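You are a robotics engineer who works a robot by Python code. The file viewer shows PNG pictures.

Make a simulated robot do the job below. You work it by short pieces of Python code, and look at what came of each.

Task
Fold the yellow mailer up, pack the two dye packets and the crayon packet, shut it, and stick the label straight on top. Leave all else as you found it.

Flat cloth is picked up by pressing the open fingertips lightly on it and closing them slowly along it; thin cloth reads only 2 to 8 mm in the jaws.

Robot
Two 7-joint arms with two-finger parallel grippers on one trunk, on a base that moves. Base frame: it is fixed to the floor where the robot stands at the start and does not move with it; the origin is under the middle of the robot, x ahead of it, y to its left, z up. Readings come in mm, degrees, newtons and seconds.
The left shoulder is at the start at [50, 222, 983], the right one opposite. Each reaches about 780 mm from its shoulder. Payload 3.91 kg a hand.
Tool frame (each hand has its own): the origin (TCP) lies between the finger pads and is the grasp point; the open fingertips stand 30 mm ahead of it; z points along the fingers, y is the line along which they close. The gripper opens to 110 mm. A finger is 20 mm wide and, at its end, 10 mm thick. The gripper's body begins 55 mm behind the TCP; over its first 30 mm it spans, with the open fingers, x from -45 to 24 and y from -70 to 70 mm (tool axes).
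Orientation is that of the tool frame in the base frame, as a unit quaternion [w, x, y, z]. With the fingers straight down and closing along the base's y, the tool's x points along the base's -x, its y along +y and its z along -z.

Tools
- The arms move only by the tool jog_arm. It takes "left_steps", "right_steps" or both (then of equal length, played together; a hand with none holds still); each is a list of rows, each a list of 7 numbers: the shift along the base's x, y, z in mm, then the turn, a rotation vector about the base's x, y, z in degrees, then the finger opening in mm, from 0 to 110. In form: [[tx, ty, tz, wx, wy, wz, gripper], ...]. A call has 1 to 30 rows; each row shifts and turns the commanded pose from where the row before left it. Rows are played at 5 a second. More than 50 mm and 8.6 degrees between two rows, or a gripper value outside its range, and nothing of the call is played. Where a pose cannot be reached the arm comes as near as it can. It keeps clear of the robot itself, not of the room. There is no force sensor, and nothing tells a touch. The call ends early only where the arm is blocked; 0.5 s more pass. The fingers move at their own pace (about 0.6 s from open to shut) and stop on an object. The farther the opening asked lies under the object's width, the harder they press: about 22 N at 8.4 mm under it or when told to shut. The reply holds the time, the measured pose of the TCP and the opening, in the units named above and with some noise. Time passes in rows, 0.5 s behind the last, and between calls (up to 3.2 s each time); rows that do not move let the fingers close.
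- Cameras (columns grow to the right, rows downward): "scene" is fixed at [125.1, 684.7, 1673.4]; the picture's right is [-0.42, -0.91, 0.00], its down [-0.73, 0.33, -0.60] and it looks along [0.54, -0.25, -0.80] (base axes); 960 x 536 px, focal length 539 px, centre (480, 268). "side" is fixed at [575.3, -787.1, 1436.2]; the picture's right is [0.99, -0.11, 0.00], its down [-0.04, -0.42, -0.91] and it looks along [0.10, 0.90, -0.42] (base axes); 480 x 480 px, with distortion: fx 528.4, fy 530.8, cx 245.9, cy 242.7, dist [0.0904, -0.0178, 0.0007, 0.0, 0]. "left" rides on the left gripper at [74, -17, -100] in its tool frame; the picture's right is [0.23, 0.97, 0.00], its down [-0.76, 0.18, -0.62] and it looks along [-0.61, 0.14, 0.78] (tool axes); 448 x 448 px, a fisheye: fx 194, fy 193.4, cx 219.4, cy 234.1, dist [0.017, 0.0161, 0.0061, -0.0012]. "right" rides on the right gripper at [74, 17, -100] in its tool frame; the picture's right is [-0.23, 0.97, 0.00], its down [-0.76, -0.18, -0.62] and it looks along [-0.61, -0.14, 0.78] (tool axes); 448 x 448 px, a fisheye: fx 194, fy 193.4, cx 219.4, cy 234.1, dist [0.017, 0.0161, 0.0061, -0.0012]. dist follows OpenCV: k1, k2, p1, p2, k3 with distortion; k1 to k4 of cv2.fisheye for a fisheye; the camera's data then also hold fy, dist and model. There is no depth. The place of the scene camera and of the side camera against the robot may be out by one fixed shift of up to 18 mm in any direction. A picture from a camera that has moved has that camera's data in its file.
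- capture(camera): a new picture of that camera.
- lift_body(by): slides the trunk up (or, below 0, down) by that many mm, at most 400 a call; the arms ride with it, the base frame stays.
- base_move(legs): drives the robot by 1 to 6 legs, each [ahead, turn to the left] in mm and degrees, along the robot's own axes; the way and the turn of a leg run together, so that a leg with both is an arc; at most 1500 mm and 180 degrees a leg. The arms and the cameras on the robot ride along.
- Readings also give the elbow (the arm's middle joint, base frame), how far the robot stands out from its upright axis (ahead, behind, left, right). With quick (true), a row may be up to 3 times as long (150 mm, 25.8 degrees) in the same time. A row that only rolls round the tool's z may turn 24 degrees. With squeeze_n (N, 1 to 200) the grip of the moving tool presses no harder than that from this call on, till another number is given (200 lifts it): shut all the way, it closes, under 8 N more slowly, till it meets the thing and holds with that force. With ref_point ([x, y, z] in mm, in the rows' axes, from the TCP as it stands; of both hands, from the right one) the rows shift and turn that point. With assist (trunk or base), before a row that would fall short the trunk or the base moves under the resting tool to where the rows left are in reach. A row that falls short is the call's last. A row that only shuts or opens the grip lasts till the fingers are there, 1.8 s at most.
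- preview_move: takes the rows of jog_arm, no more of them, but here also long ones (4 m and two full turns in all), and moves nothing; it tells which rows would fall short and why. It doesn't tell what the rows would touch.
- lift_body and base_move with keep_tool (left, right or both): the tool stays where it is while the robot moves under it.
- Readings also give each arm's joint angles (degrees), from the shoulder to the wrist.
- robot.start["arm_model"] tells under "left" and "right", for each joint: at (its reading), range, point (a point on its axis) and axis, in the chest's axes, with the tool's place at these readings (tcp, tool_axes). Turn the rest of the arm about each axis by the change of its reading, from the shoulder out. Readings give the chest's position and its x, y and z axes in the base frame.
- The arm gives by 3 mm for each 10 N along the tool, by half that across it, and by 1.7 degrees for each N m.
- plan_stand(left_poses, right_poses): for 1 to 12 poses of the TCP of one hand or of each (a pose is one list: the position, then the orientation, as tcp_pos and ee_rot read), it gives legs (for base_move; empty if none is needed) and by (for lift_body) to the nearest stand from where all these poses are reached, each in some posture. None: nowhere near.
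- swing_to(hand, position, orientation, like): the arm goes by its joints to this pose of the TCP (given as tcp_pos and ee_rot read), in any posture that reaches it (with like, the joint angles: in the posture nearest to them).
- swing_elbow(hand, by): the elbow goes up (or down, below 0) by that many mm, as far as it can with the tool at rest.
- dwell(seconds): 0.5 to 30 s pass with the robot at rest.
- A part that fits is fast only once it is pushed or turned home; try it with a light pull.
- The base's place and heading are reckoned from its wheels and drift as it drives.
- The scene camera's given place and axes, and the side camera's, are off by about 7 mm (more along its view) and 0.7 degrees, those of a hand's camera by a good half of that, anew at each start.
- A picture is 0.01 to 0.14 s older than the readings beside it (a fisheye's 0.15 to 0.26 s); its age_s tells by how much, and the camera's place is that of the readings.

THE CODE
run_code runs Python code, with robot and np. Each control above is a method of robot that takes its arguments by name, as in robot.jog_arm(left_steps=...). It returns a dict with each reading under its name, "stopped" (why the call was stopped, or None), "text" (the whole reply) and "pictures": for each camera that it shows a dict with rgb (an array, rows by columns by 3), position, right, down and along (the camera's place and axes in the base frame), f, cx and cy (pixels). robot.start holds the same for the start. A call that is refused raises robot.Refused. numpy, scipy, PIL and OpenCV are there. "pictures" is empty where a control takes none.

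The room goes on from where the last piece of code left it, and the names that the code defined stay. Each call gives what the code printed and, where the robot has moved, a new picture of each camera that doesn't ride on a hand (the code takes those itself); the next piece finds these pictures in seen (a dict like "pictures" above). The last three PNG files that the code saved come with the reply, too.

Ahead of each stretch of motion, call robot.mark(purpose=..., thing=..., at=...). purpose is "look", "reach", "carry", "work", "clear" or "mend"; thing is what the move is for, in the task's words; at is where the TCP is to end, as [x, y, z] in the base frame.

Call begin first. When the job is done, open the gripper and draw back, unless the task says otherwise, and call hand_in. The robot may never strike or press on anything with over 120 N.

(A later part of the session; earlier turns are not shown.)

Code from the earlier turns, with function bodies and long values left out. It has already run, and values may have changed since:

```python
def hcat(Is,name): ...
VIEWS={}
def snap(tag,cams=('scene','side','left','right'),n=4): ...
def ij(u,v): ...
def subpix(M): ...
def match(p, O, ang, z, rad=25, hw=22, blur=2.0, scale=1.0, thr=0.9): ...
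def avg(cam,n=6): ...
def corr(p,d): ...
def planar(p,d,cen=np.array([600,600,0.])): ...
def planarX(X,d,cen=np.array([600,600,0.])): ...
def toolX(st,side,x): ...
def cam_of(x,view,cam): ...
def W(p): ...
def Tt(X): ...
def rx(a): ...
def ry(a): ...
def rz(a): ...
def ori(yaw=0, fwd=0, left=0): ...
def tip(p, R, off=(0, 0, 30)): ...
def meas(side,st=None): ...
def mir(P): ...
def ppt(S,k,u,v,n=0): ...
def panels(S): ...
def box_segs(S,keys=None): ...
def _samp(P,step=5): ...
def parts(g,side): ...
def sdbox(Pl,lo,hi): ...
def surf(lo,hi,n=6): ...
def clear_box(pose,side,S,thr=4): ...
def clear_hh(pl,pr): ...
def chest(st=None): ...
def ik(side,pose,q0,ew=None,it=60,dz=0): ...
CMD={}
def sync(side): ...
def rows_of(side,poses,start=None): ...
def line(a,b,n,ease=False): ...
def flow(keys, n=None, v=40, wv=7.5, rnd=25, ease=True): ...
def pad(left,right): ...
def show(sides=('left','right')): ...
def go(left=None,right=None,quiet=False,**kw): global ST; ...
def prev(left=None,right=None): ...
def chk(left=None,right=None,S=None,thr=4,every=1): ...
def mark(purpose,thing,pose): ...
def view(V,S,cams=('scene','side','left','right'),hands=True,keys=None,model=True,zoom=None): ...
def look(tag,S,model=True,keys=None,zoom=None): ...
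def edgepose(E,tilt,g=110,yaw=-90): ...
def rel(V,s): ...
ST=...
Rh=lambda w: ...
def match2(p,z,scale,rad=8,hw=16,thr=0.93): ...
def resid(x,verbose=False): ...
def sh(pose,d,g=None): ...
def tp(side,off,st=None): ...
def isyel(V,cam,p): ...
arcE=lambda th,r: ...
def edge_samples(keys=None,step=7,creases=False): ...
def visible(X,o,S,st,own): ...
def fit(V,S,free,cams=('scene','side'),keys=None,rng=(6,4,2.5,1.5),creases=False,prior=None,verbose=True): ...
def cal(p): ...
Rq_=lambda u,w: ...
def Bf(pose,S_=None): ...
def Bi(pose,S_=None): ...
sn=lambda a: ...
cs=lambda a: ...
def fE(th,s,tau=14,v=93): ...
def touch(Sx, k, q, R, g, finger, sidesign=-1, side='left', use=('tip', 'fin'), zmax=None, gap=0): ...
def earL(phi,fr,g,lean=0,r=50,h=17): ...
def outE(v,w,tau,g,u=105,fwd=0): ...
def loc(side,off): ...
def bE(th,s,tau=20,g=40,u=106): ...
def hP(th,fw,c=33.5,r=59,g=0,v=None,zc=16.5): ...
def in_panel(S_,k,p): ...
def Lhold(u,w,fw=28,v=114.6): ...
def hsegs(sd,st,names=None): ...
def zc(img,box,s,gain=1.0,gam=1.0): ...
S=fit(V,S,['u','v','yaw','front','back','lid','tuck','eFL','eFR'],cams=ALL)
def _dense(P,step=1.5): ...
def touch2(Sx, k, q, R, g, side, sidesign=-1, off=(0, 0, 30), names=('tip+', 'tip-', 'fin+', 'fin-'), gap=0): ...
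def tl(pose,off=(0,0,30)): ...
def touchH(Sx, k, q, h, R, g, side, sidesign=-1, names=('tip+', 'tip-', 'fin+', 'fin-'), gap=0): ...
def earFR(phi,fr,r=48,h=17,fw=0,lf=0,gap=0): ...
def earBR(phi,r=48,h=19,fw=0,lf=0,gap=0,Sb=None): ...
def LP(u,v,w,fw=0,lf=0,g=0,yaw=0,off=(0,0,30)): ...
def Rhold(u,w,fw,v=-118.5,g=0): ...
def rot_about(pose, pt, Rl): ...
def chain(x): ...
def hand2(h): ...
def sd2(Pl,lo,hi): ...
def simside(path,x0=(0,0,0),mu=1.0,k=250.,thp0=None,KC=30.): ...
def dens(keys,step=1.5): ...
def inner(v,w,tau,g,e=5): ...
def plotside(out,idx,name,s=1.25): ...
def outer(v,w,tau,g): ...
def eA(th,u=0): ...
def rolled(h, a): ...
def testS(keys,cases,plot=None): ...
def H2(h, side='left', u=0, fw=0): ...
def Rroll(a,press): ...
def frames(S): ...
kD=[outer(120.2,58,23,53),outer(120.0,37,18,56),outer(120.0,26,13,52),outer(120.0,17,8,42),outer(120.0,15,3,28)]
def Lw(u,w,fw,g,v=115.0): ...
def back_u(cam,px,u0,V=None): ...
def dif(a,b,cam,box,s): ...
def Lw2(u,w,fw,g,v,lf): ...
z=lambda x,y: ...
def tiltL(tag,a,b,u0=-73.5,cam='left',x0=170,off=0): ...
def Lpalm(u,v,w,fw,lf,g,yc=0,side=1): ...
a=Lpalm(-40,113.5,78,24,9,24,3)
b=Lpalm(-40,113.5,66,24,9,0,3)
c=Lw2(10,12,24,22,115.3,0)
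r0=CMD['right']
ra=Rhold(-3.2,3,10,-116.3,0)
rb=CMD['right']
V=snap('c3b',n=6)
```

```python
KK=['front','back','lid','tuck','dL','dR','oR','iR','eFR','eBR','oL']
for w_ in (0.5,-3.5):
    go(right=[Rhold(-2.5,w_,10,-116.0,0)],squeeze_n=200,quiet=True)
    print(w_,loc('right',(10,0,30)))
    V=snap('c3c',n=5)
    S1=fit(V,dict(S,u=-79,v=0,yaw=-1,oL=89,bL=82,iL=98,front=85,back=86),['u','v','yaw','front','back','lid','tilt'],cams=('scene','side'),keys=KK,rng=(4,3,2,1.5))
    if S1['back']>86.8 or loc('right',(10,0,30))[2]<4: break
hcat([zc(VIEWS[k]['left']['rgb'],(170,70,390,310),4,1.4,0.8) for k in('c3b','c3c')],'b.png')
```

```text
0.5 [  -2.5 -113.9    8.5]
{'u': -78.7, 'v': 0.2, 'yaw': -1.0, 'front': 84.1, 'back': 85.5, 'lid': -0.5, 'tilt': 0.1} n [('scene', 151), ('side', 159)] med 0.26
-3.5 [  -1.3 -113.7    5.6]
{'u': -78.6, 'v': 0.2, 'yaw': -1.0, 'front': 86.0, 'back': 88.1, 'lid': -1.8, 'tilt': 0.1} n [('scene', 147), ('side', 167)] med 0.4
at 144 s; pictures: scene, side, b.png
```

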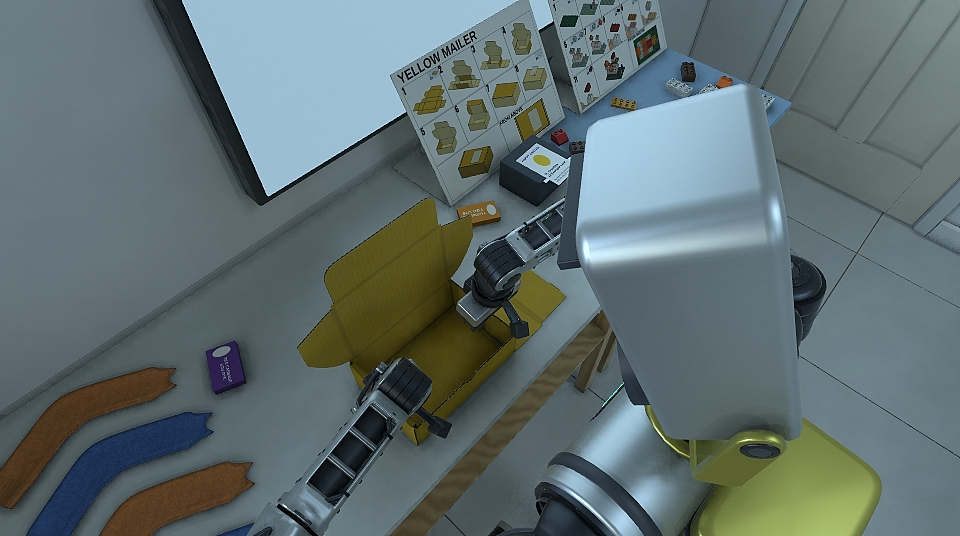

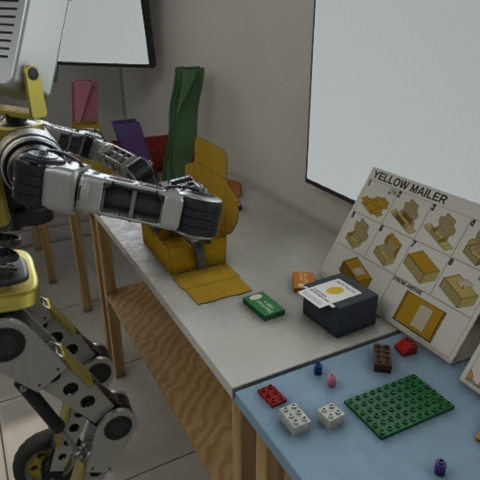

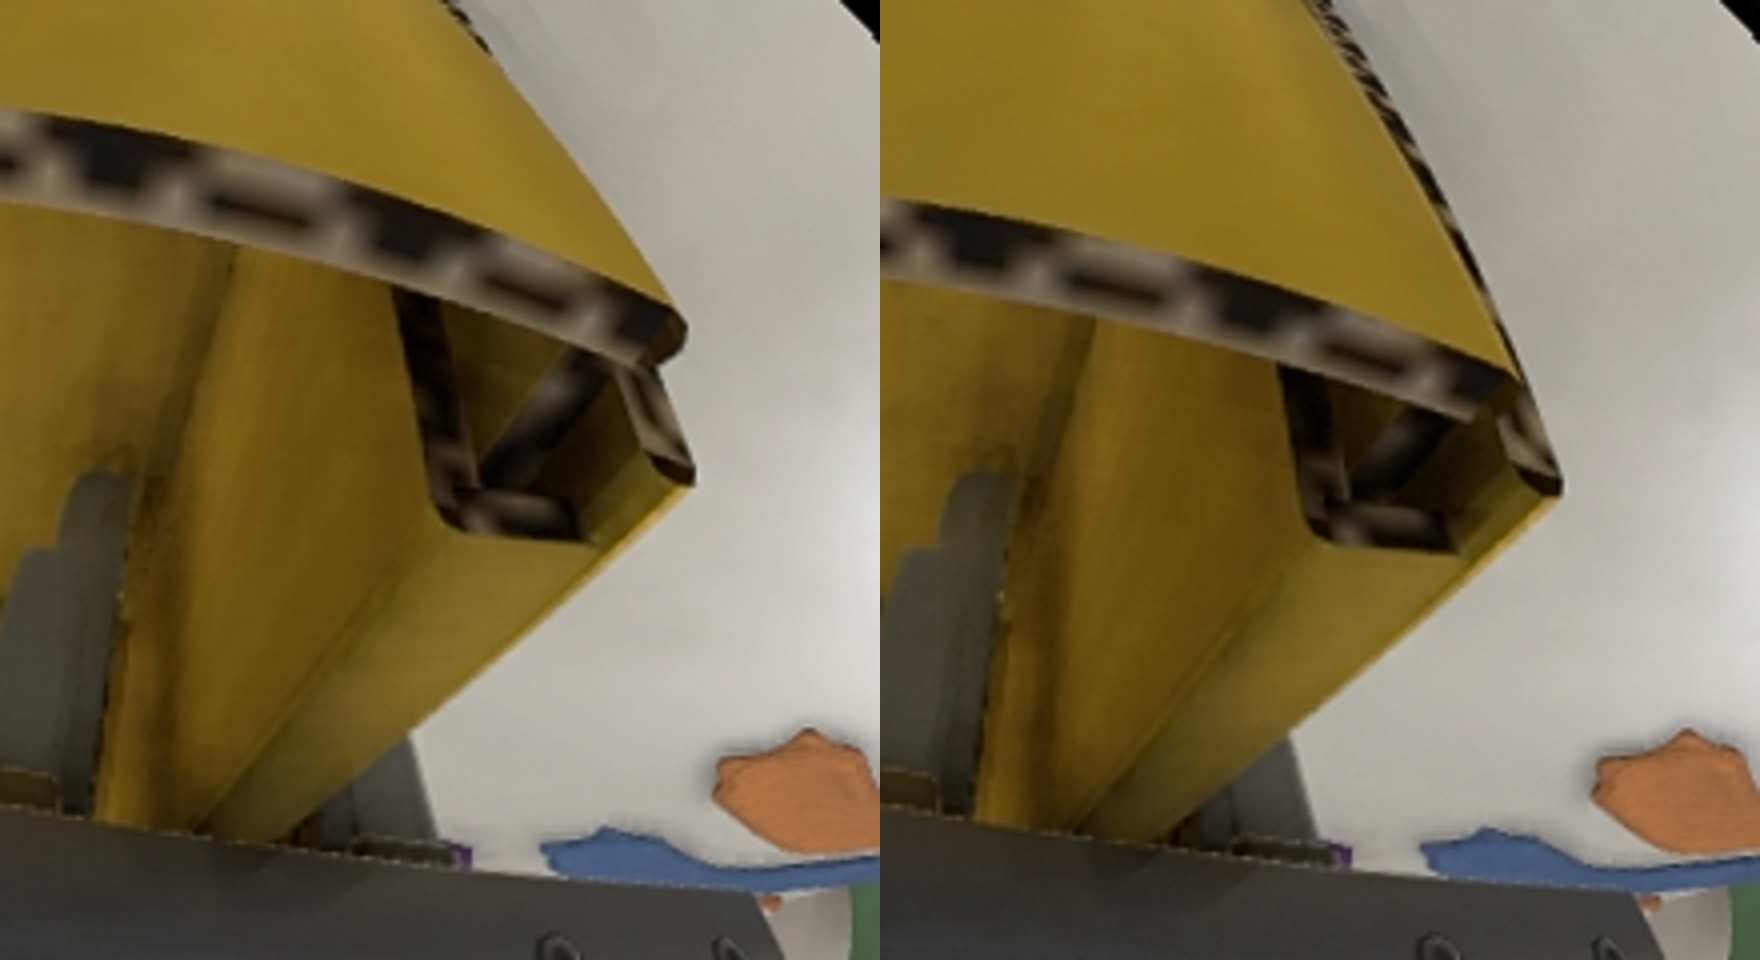

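```python
S.update(u=-78.7,v=0.0,yaw=-1.0,front=86.5,back=87.5,lid=-1,oL=89.5,bL=80,iL=100,eFR=88,eBR=88)
lp=Lw2(11,-4.5,24,20,115.3,0); 
PL=[Lw2(11,8,24,20,115.3,0),Lw2(11,1,24,20,115.3,0),lp,lp,(lp[0],lp[1],0)]
r0=CMD['right']; ra=Rhold(-2,5.5,10,-116,0)
PR=[r0,Rhold(-2.3,1,10,-116,0),ra,(ra[0],ra[1],22)]+flow([(ra[0],ra[1],22),LP(4,-119,88,6,0,22),LP(2,-150,100,2,6,10)],v=36,rnd=12)
mark('work','hold the mailer by its locked left wall',lp)
go(left=PL,right=PR,squeeze_n=200)
V=snap('c3d',n=5)
S1=fit(V,S,['u','v','yaw','front','back','lid','eFR','eBR','oR','iR'],cams=('scene','side','right'),rng=(4,3,2,1.5))
hcat([zc(VIEWS[k]['left']['rgb'],(170,70,390,310),4,1.4,0.8) for k in('c3c','c3d')],'b.png')
Is=view(V,S1); Is[0].save('a.png'); hcat(Is[2:],'c.png')
```

```text
["left joints allow a turn about the tool's z of: [290.0, -160.0]", "right joints allow a turn about the tool's z of: [100.0, -240.0]"]
t 147.4 chest [-485.  -17.  332.]
left tcp [-71.7 113.6  36.6] err [-3.  -1.6  9.6] rot err [-0.1  0.9 -0.3] g 9.4 q [63, 46, -86, 123, 44, -82, 80] elb [-217.  399.  233.]
right tcp [ -81.7 -153.8  130.9] err [-1.3 -0.7  1.1] rot err [-0.2 -0.3 -0.1] g 10.4 q [84, 41, -86, 112, 86, -86, 69] elb [-213. -429.  310.]
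{'u': -78.2, 'v': -1.1, 'yaw': -1.6, 'front': 85.2, 'back': 86.7, 'lid': -2.7, 'eFR': 83.8, 'eBR': 86.3, 'oR': -2.0, 'iR': 4.3} n [('scene', 218), ('side', 157), ('right', 120)] med 0.3
at 147 s; pictures: scene, side, b.png, a.png, c.png
```

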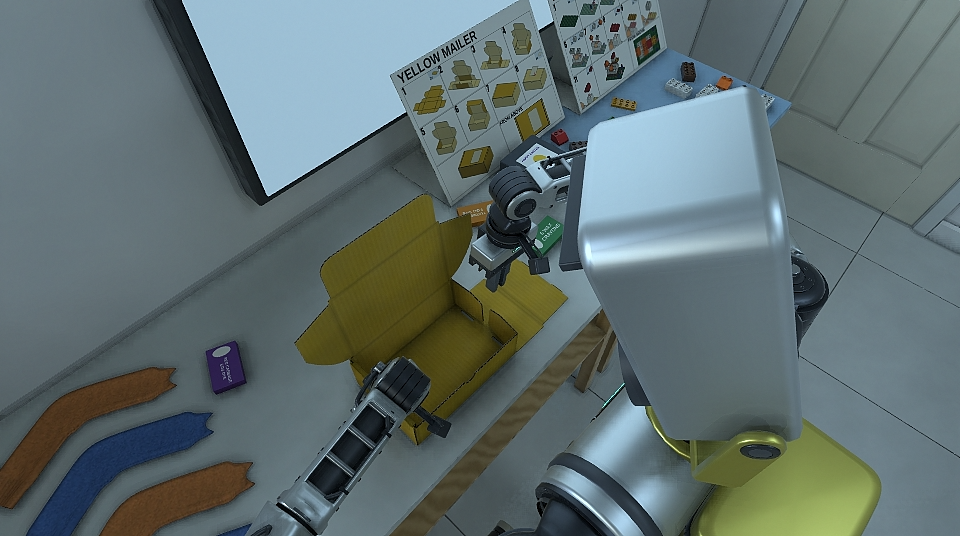

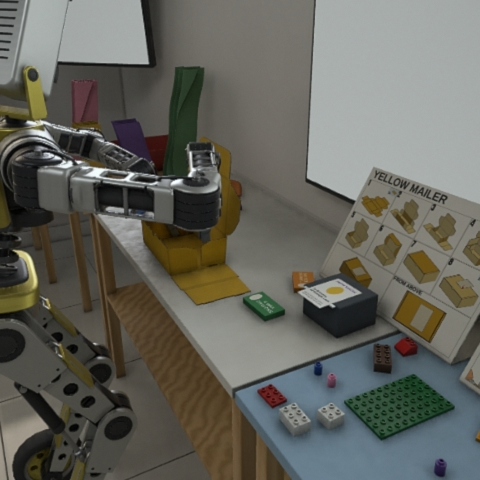

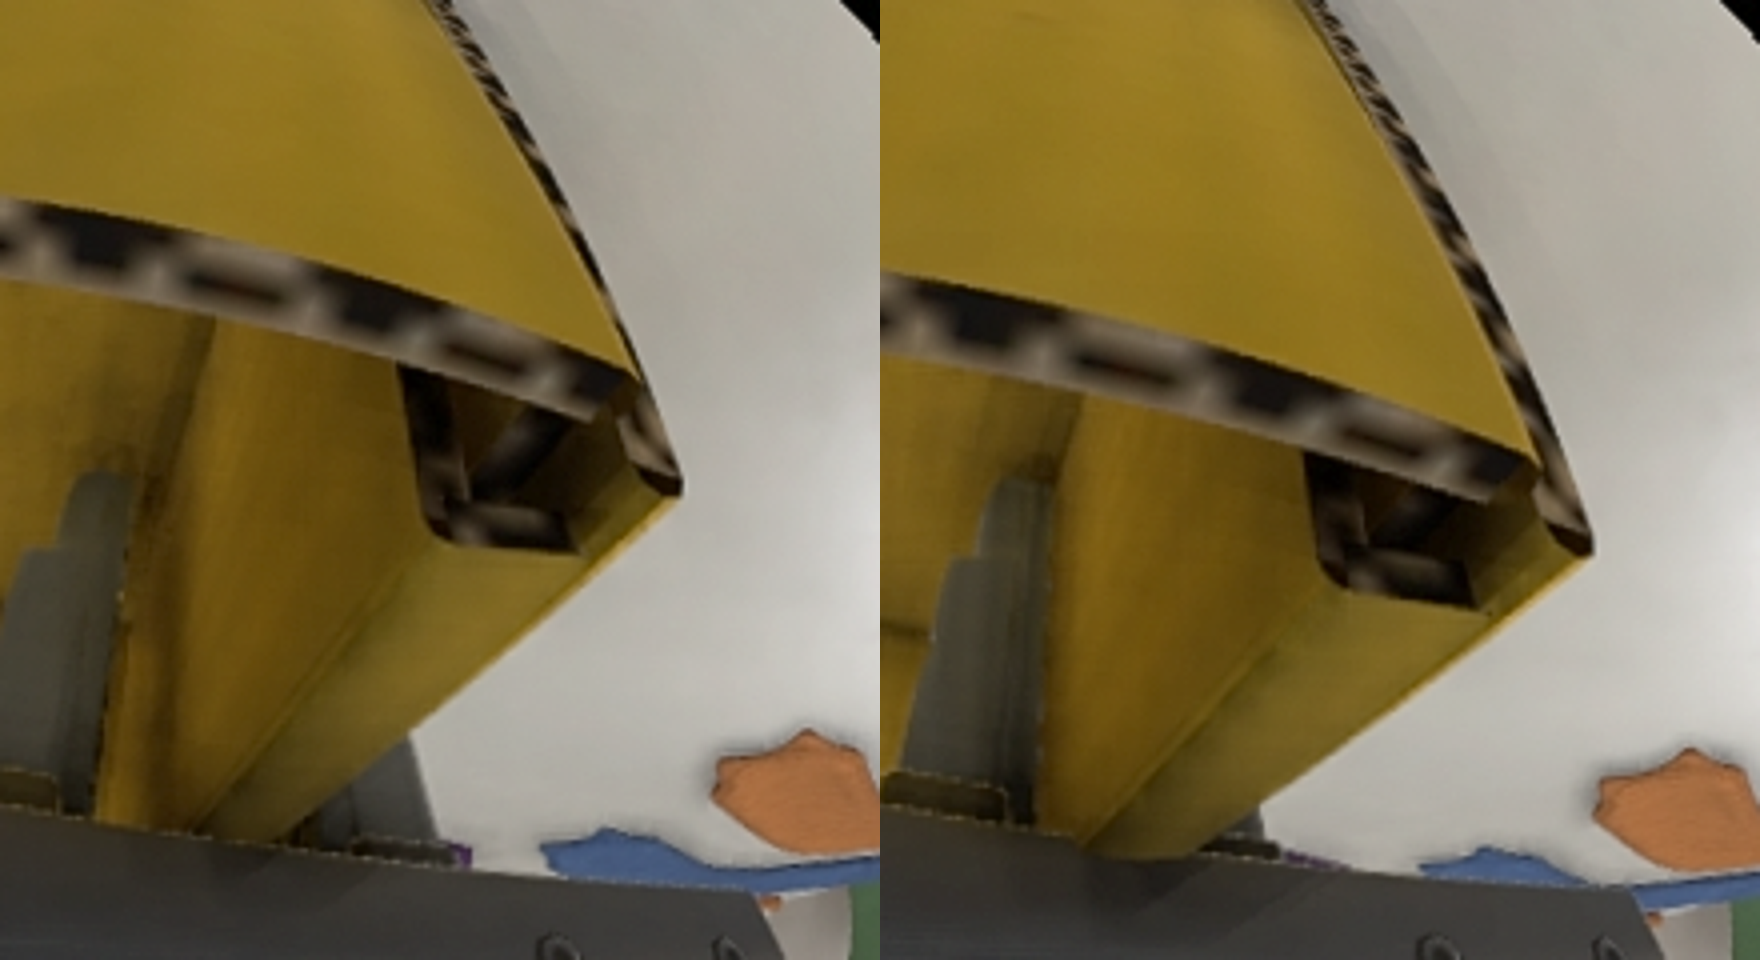

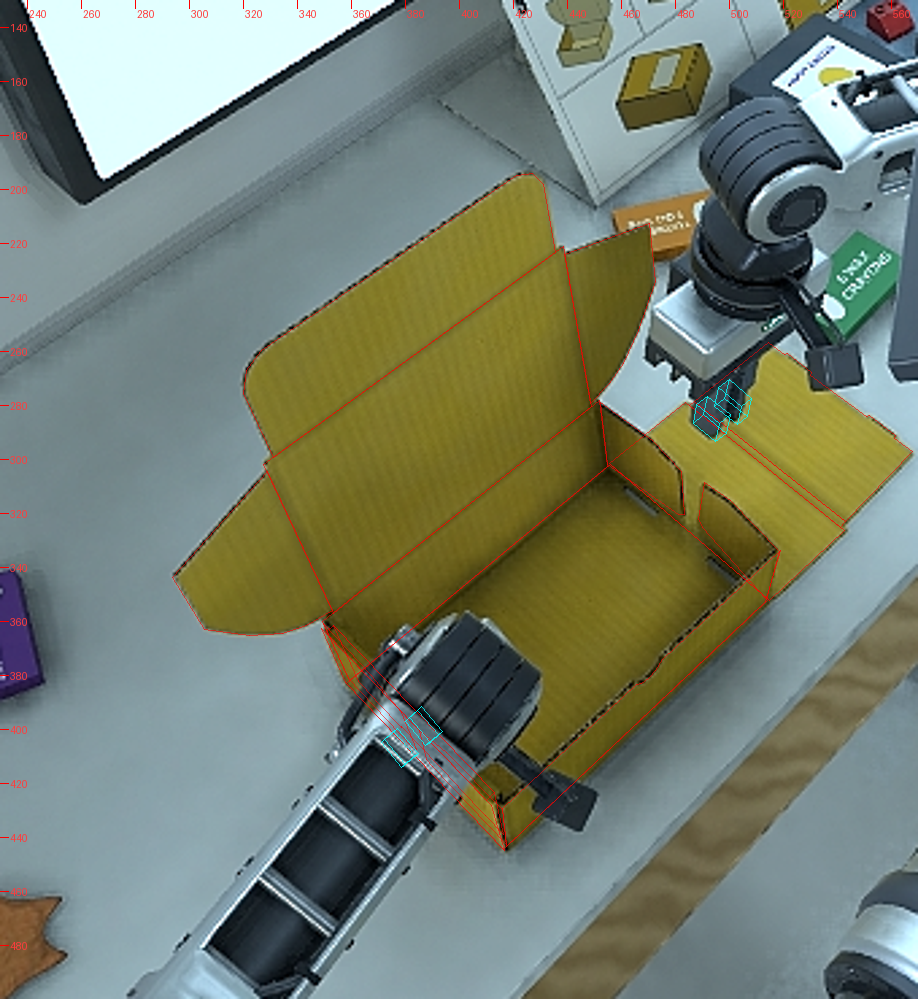

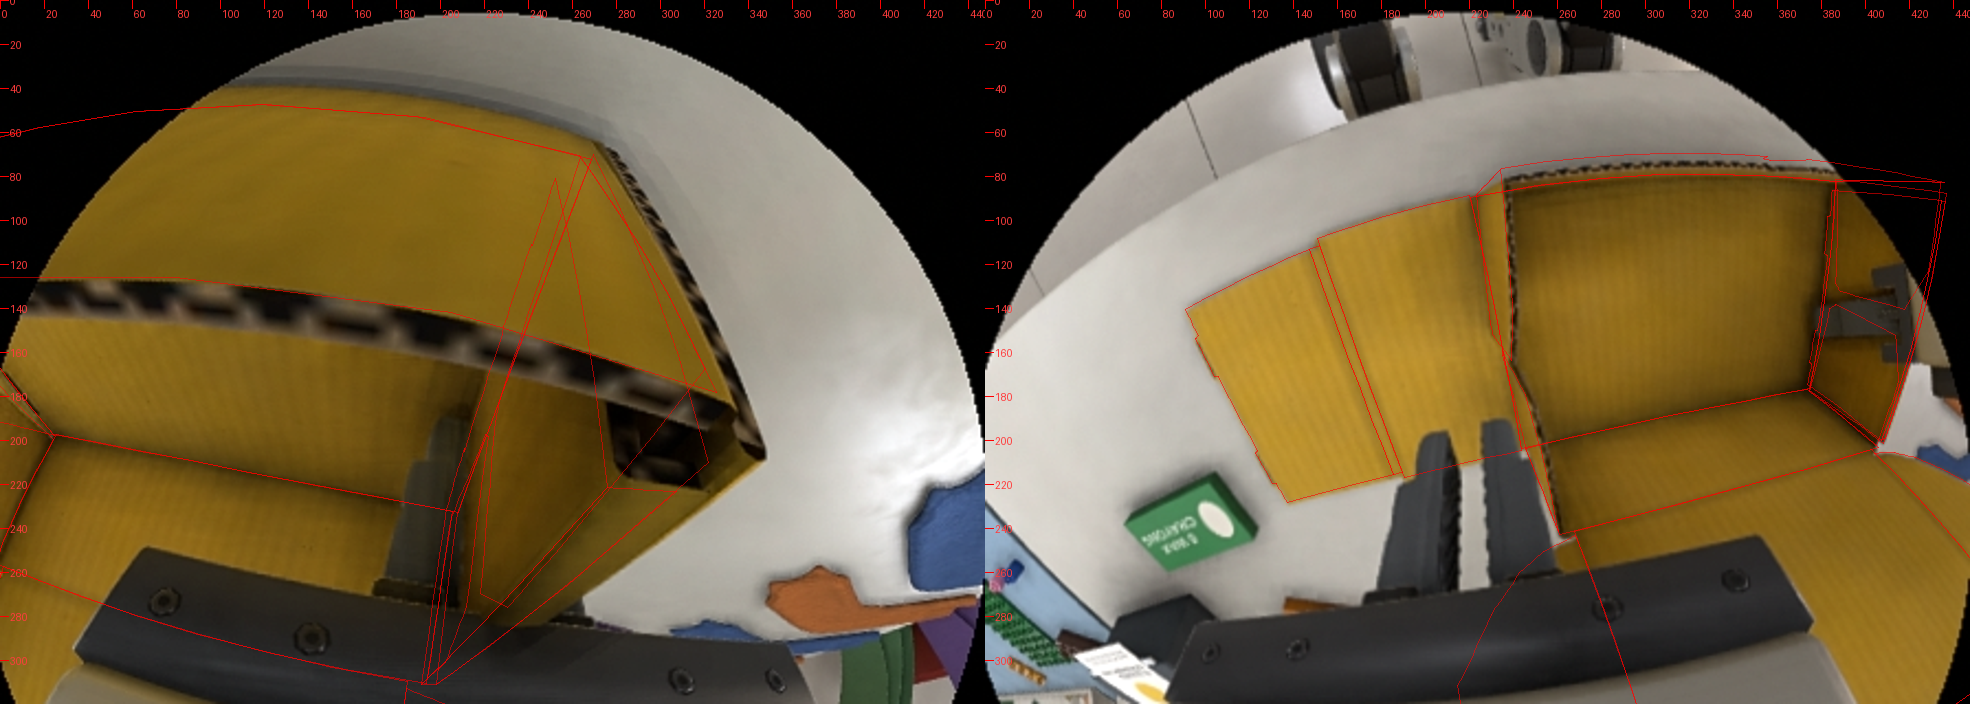

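```python
S.update(u=-78.5,v=-0.6,yaw=-1.4,front=87,back=87,lid=-2.7,eFR=84,eBR=86.3,oR=0,bR=1,iR=1.5)
L0=CMD['left']; Lact=sh(L0,(0,0,11.6))
def Lroll(a,press): return sh(rot_about(Lact,(0,119.3,0),rx(-a)),(0,0,-press))
PR=flow([CMD['right']]+[H2(h,'right') for h in (inner(245,92,18,0),inner(292,58,28,0),inner(290,16,30,0),inner(277,10,30,0))],v=31,rnd=14,wv=6)
n=len(PR); PL=[Lroll(6.6*t,11.6-8*min(1,3*s)) for t,s in zip(np.clip((np.arange(1,n+1)-2)/(n-3),0,1),np.arange(1,n+1)/n)]
print(n,[tl(p).tolist() for p in PR]); prev(PL,PR)
mark('reach','free edge of the right side wall',PR[-1])
go(left=PL,right=PR,squeeze_n=200)
V=snap('c3e',n=4)
S1=fit(V,dict(S,tilt=-6,pv=119),['u','v','yaw','tilt','front','back','lid','oR','iR','eFR','eBR'],cams=('scene','side','right'),rng=(6,4,2.5,1.5))
R_,t_=frames(S1)['iR']; E=R_@np.array([0,-279.3,0])+t_; print('edge',Bi((E,np.eye(3),0))[0].round(1),'in tool',((E-meas('right')[0])@meas('right')[1]).round(1))
Is=view(V,S1); Is[0].save('a.png'); hcat(Is[2:],'c.png')
```

```text
9 [[2.4, -165.9, 98.3], [1.6, -193.4, 95.6], [0.8, -220.9, 93.1], [0.1, -247.9, 89.1], [0.0, -270.5, 74.9], [-0.0, -291.2, 58.1], [0.0, -295.2, 31.8], [0.0, -289.9, 12.6], [0.0, -281.3, 7.5]]
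every row is in reach
["left joints allow a turn about the tool's z of: [290.0, -160.0]", "right joints allow a turn about the tool's z of: [150.0, -190.0]"]
t 150.1 chest [-482.  -17.  329.]
left tcp [-69.6 119.8  35.9] err [-0.9  0.2  0.8] rot err [ 0.1  0.8 -0.1] g 9.4 q [62, 51, -84, 124, 45, -75, 79] elb [-234.  415.  238.]
right tcp [ -83.8 -297.3   33.4] err [ 1.9 -0.5 -0.1] rot err [-0.2  0.   0.1] g 0.0 q [65, 68, -84, 99, 107, -62, 20] elb [-334. -511.  273.]
{'u': -78.0, 'v': 0.6, 'yaw': -1.1, 'tilt': -6.3, 'front': 87.2, 'back': 84.9, 'lid': -0.8, 'oR': 2.8, 'iR': -5.5, 'eFR': 84.7, 'eBR': 86.5} n [('scene', 238), ('side', 122), ('right', 110)] med 0.26
edge [   2.2 -275.2   46.8] in tool [-0.3 25.4 -0.9]
at 150 s; pictures: scene, side, a.png, c.png
```

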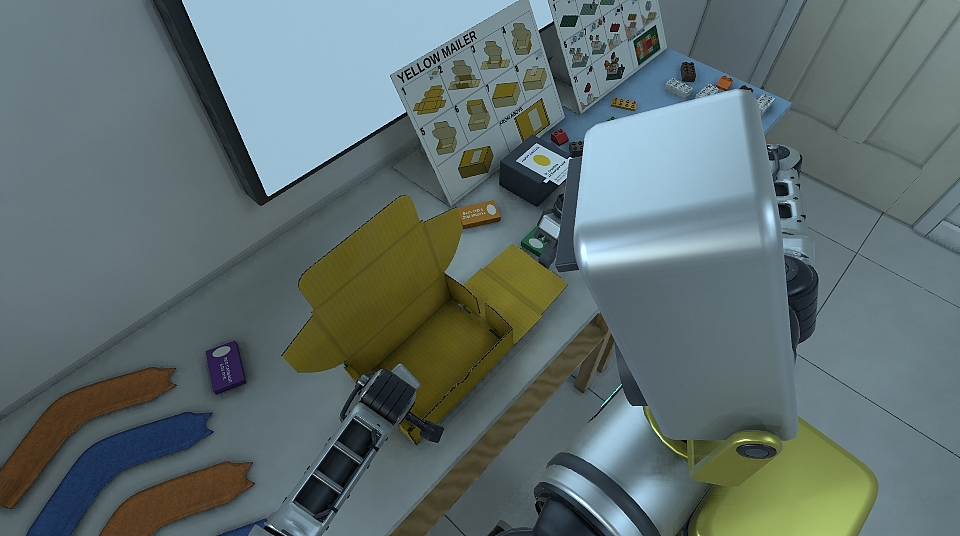

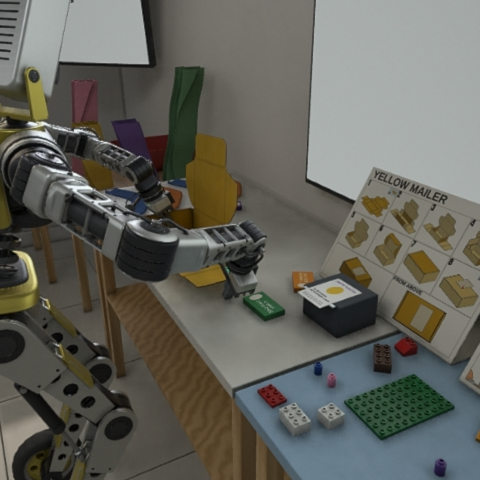

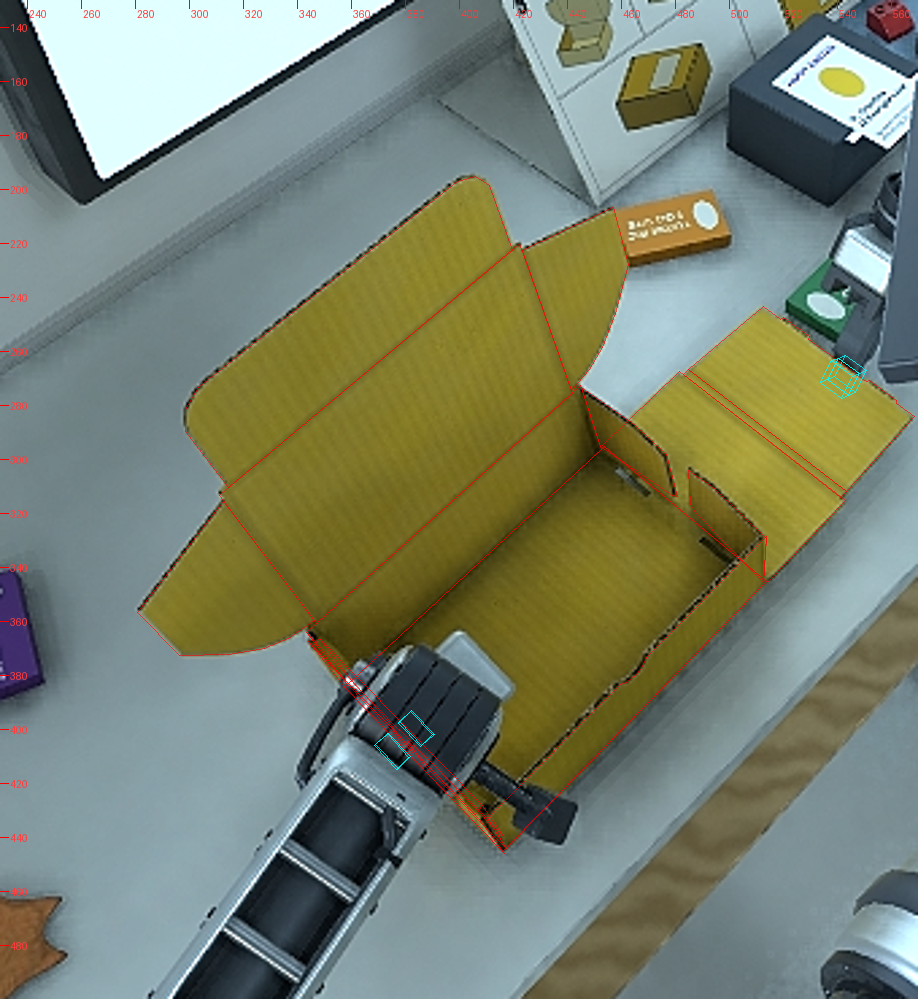

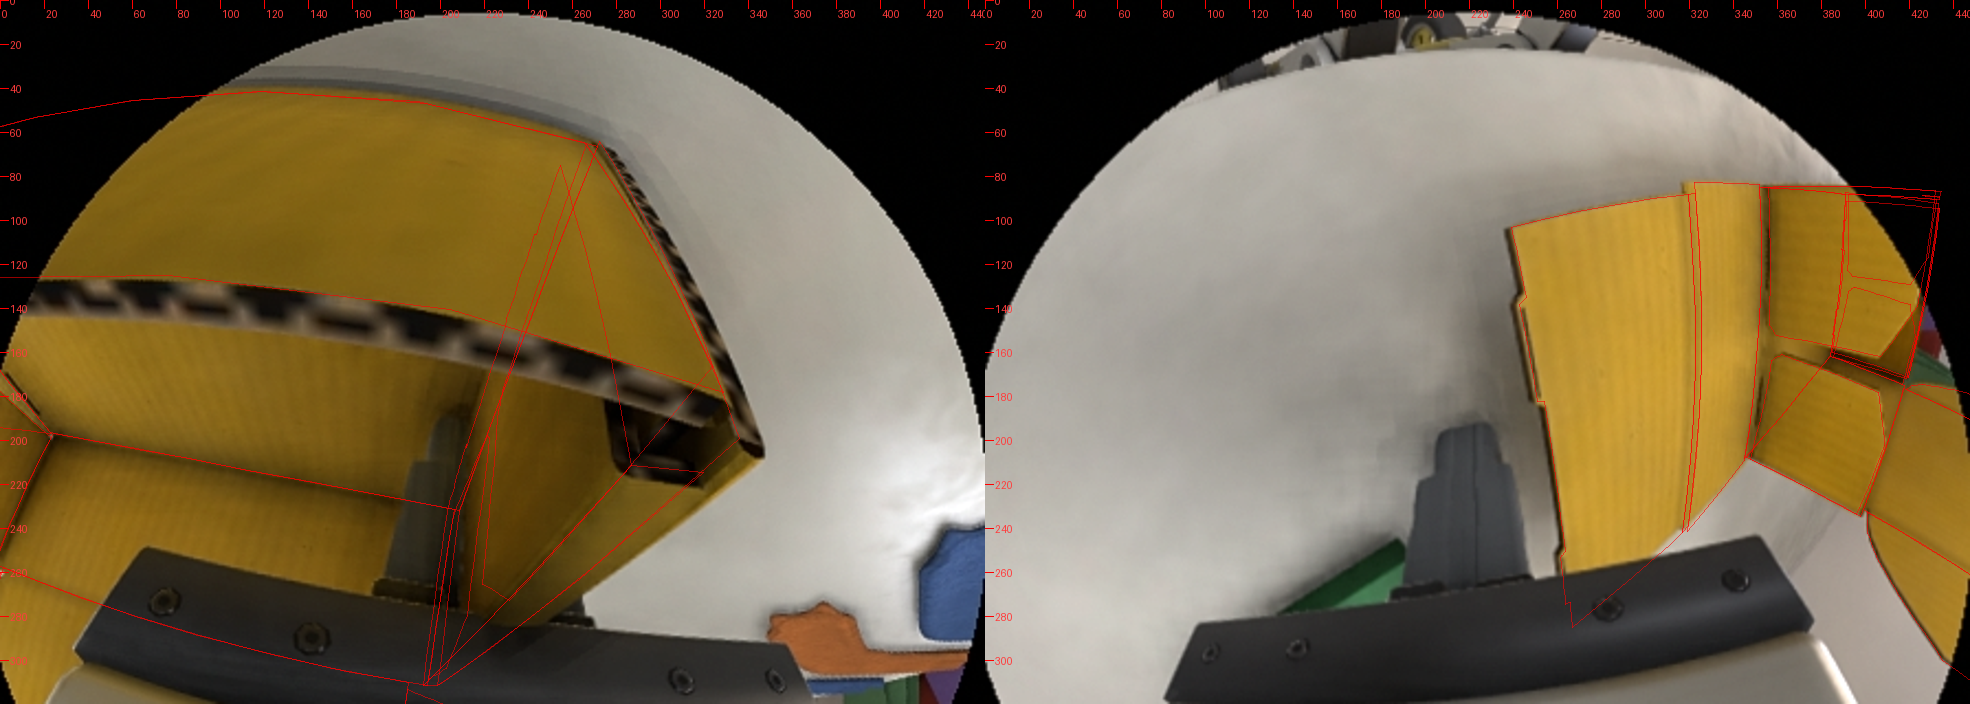

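```python
S.update(u=-78.2,v=0.2,yaw=-1.2,front=87,back=85.2,lid=-1)
HR=lambda h:H2(h,'right')
k1=[inner(268.5,10,30,0),inner(266.5,10.5,30,0),inner(264.3,11.5,30,0),inner(261.5,14,30,0)]
PR=[HR(h) for h in k1]; PR+=flow([PR[-1]]+[HR(h) for h in (inner(246,39,30,0),inner(221,63,30,0),inner(190,79,29,15),inner(154,94,28,50),inner(140,101.5,27.3,58),inner(126,106,26.7,65))],v=22,rnd=8)
PL=[CMD['left'],Lroll(4.9,3.6),Lroll(2.5,3.6),Lroll(0.4,4.5),Lroll(0,8)]
prev(PL,PR)
mark('work','raise the right side wall of the mailer',HR(outer(120.4,73,25,53)))
go(left=PL,right=PR,squeeze_n=200)
V=snap('c3f',n=3)
S1=fit(V,dict(S,oR=58,bR=44,iR=35),['oR','iR'],cams=('scene','side','right'),keys=['oR','iR','bR'],rng=(8,5,3,1.5))
if 51<S1['oR']<80:
    PR=flow([CMD['right']]+[HR(h) for h in (inner(112,109,26,70),inner(92,108,26,68),outer(120.4,73,25,53))],n=5,rnd=8)
    go(right=PR)
    V=snap('c3g',n=4)
    S1=fit(V,dict(S,oR=89,bR=44,iR=33,eFR=89,eBR=89),['u','v','yaw','front','back','lid','oR','iR'],cams=('scene','side','right'),rng=(6,4,2.5,1.5))
Is=view(V,S1); Is[0].save('a.png'); hcat(Is[2:],'c.png')
```

```text
every row is in reach
["left joints allow a turn about the tool's z of: [290.0, -160.0]", "right joints allow a turn about the tool's z of: [120.0, -220.0]"]
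t 152.9 chest [-483.  -17.  332.]
left tcp [-69.6 116.1  37.7] err [-0.8  1.   7.1] rot err [-0.3  0.9  0. ] g 9.4 q [63, 46, -85, 123, 44, -82, 80] elb [-220.  396.  234.]
right tcp [ -81.3 -173.3  117.3] err [ 0.6 -0.5  1.3] rot err [-0.1 -0.1 -0.1] g 64.2 q [76, 54, -82, 112, 97, -68, 52] elb [-267. -479.  290.]
{'oR': 81.9, 'iR': 0.1} n [('scene', 27), ('side', 14), ('right', 27)] med 0.56
at 153 s; pictures: scene, side, a.png, c.png
```

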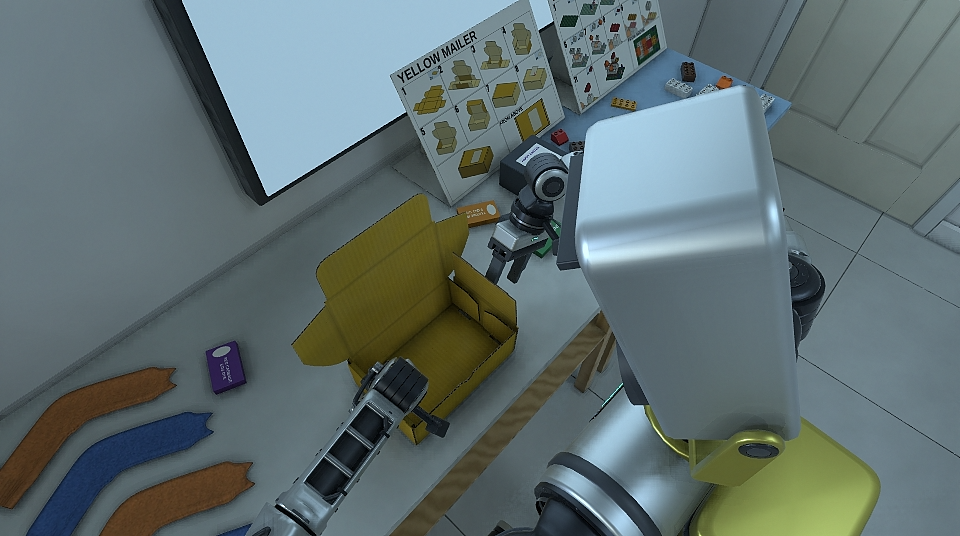

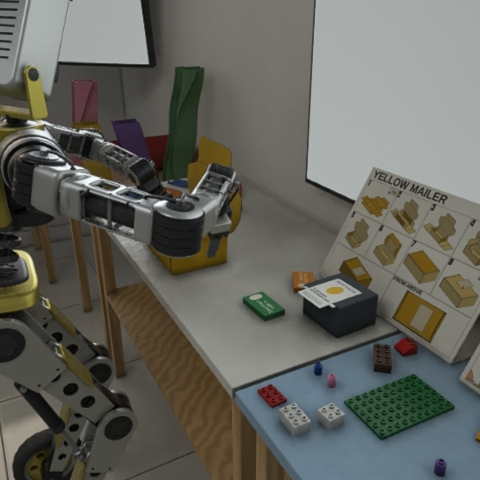

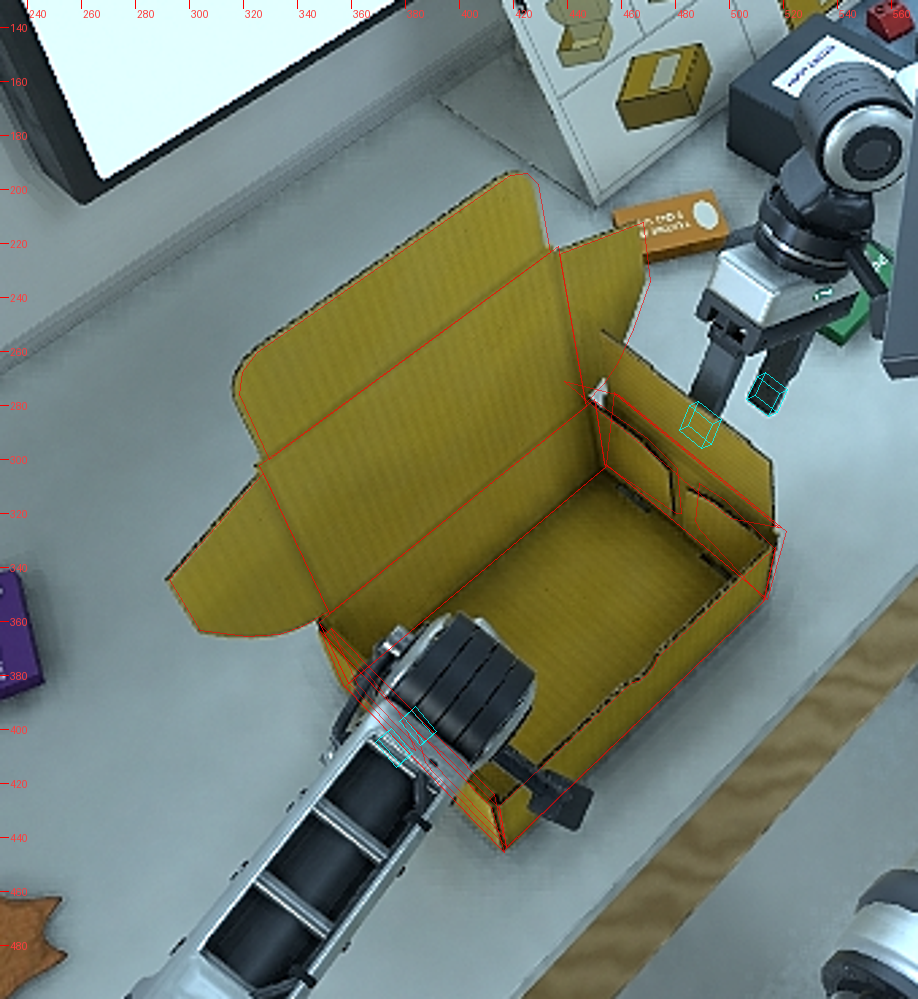

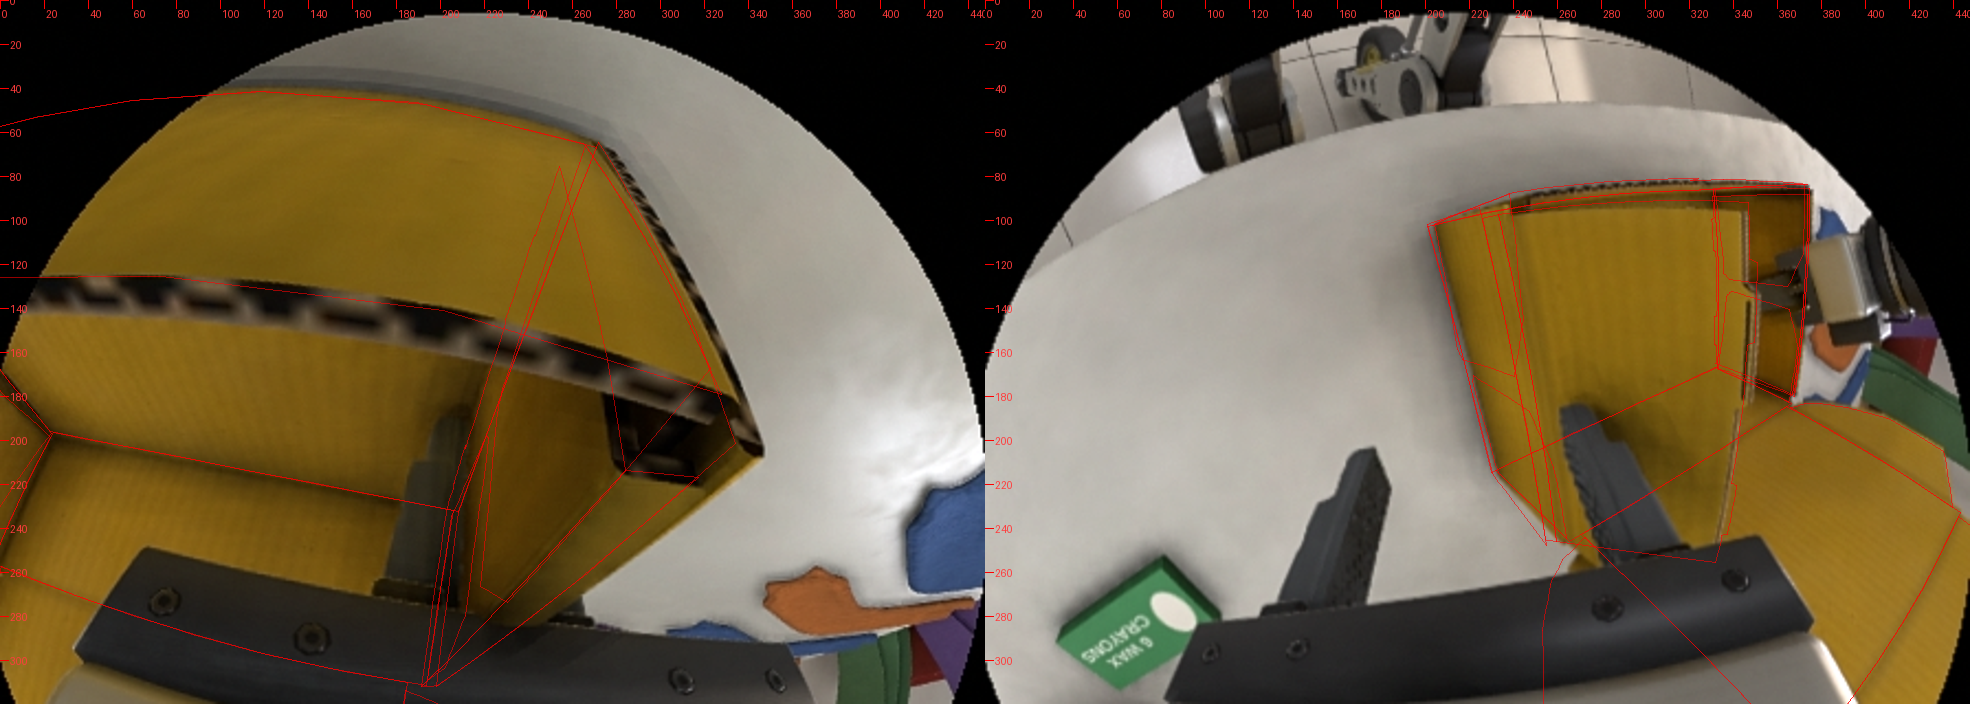

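```python
S1=fit(V,dict(S,v=1.5,oR=88,bR=10,iR=10,eFR=89,eBR=89),['u','v','yaw','front','back','lid','oR','iR'],cams=('scene','side','right'),rng=(6,4,2.5,1.5))
Is=view(V,S1); Is[0].save('a.png')
hnow=inner(126,106,26.7,65); sB=(S1['bR']+S1['iR'])/2; x0=(min(S1['oR'],89.5),sB,sB); thp=[max(0,0.6*a-10) for a in x0]
kC=[hnow,inner(110,113,26,68),inner(92,111,26,68),outer(120.4,74,25,53)]
for mu in (1.0,1.6,2.5):
    out=simside(dens(kC+kD,1.5),x0=x0,thp0=thp,mu=mu)
    print(mu,'maxN',max(max([n[2] for n in o[2]]+[0]) for o in out[:-8]),[tuple(out[i][1].round(0).astype(int).tolist()) for i in np.linspace(0,len(out)-1,12).astype(int)])
    if mu==1.6: plotside(out,np.linspace(0,len(out)-1,12).astype(int),'b.png')
```

```text
{'u': -77.7, 'v': 2.5, 'yaw': -0.8, 'front': 87.2, 'back': 85.0, 'lid': -1.3, 'oR': 84.1, 'iR': 21.7} n [('scene', 231), ('side', 73), ('right', 115)] med 0.29
1.0 maxN 4.3 [(82, 15, 13), (89, 13, 10), (90, 22, 15), (90, 30, 21), (90, 36, 27), (90, 43, 31), (89, 48, 43), (90, 61, 45), (90, 66, 53), (89, 72, 60), (89, 79, 66), (88, 89, 74)]
1.6 maxN 4.8 [(82, 15, 13), (90, 11, 9), (90, 22, 15), (90, 30, 21), (90, 37, 26), (90, 44, 30), (89, 47, 44), (90, 62, 43), (90, 69, 51), (90, 75, 57), (89, 80, 65), (88, 89, 74)]
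2.5 maxN 4.2 [(82, 15, 13), (90, 11, 9), (90, 22, 14), (90, 31, 20), (90, 38, 25), (90, 45, 28), (89, 47, 44), (90, 63, 43), (90, 72, 47), (90, 79, 53), (90, 85, 61), (90, 95, 68)]
at 153 s; pictures: a.png, b.png
```

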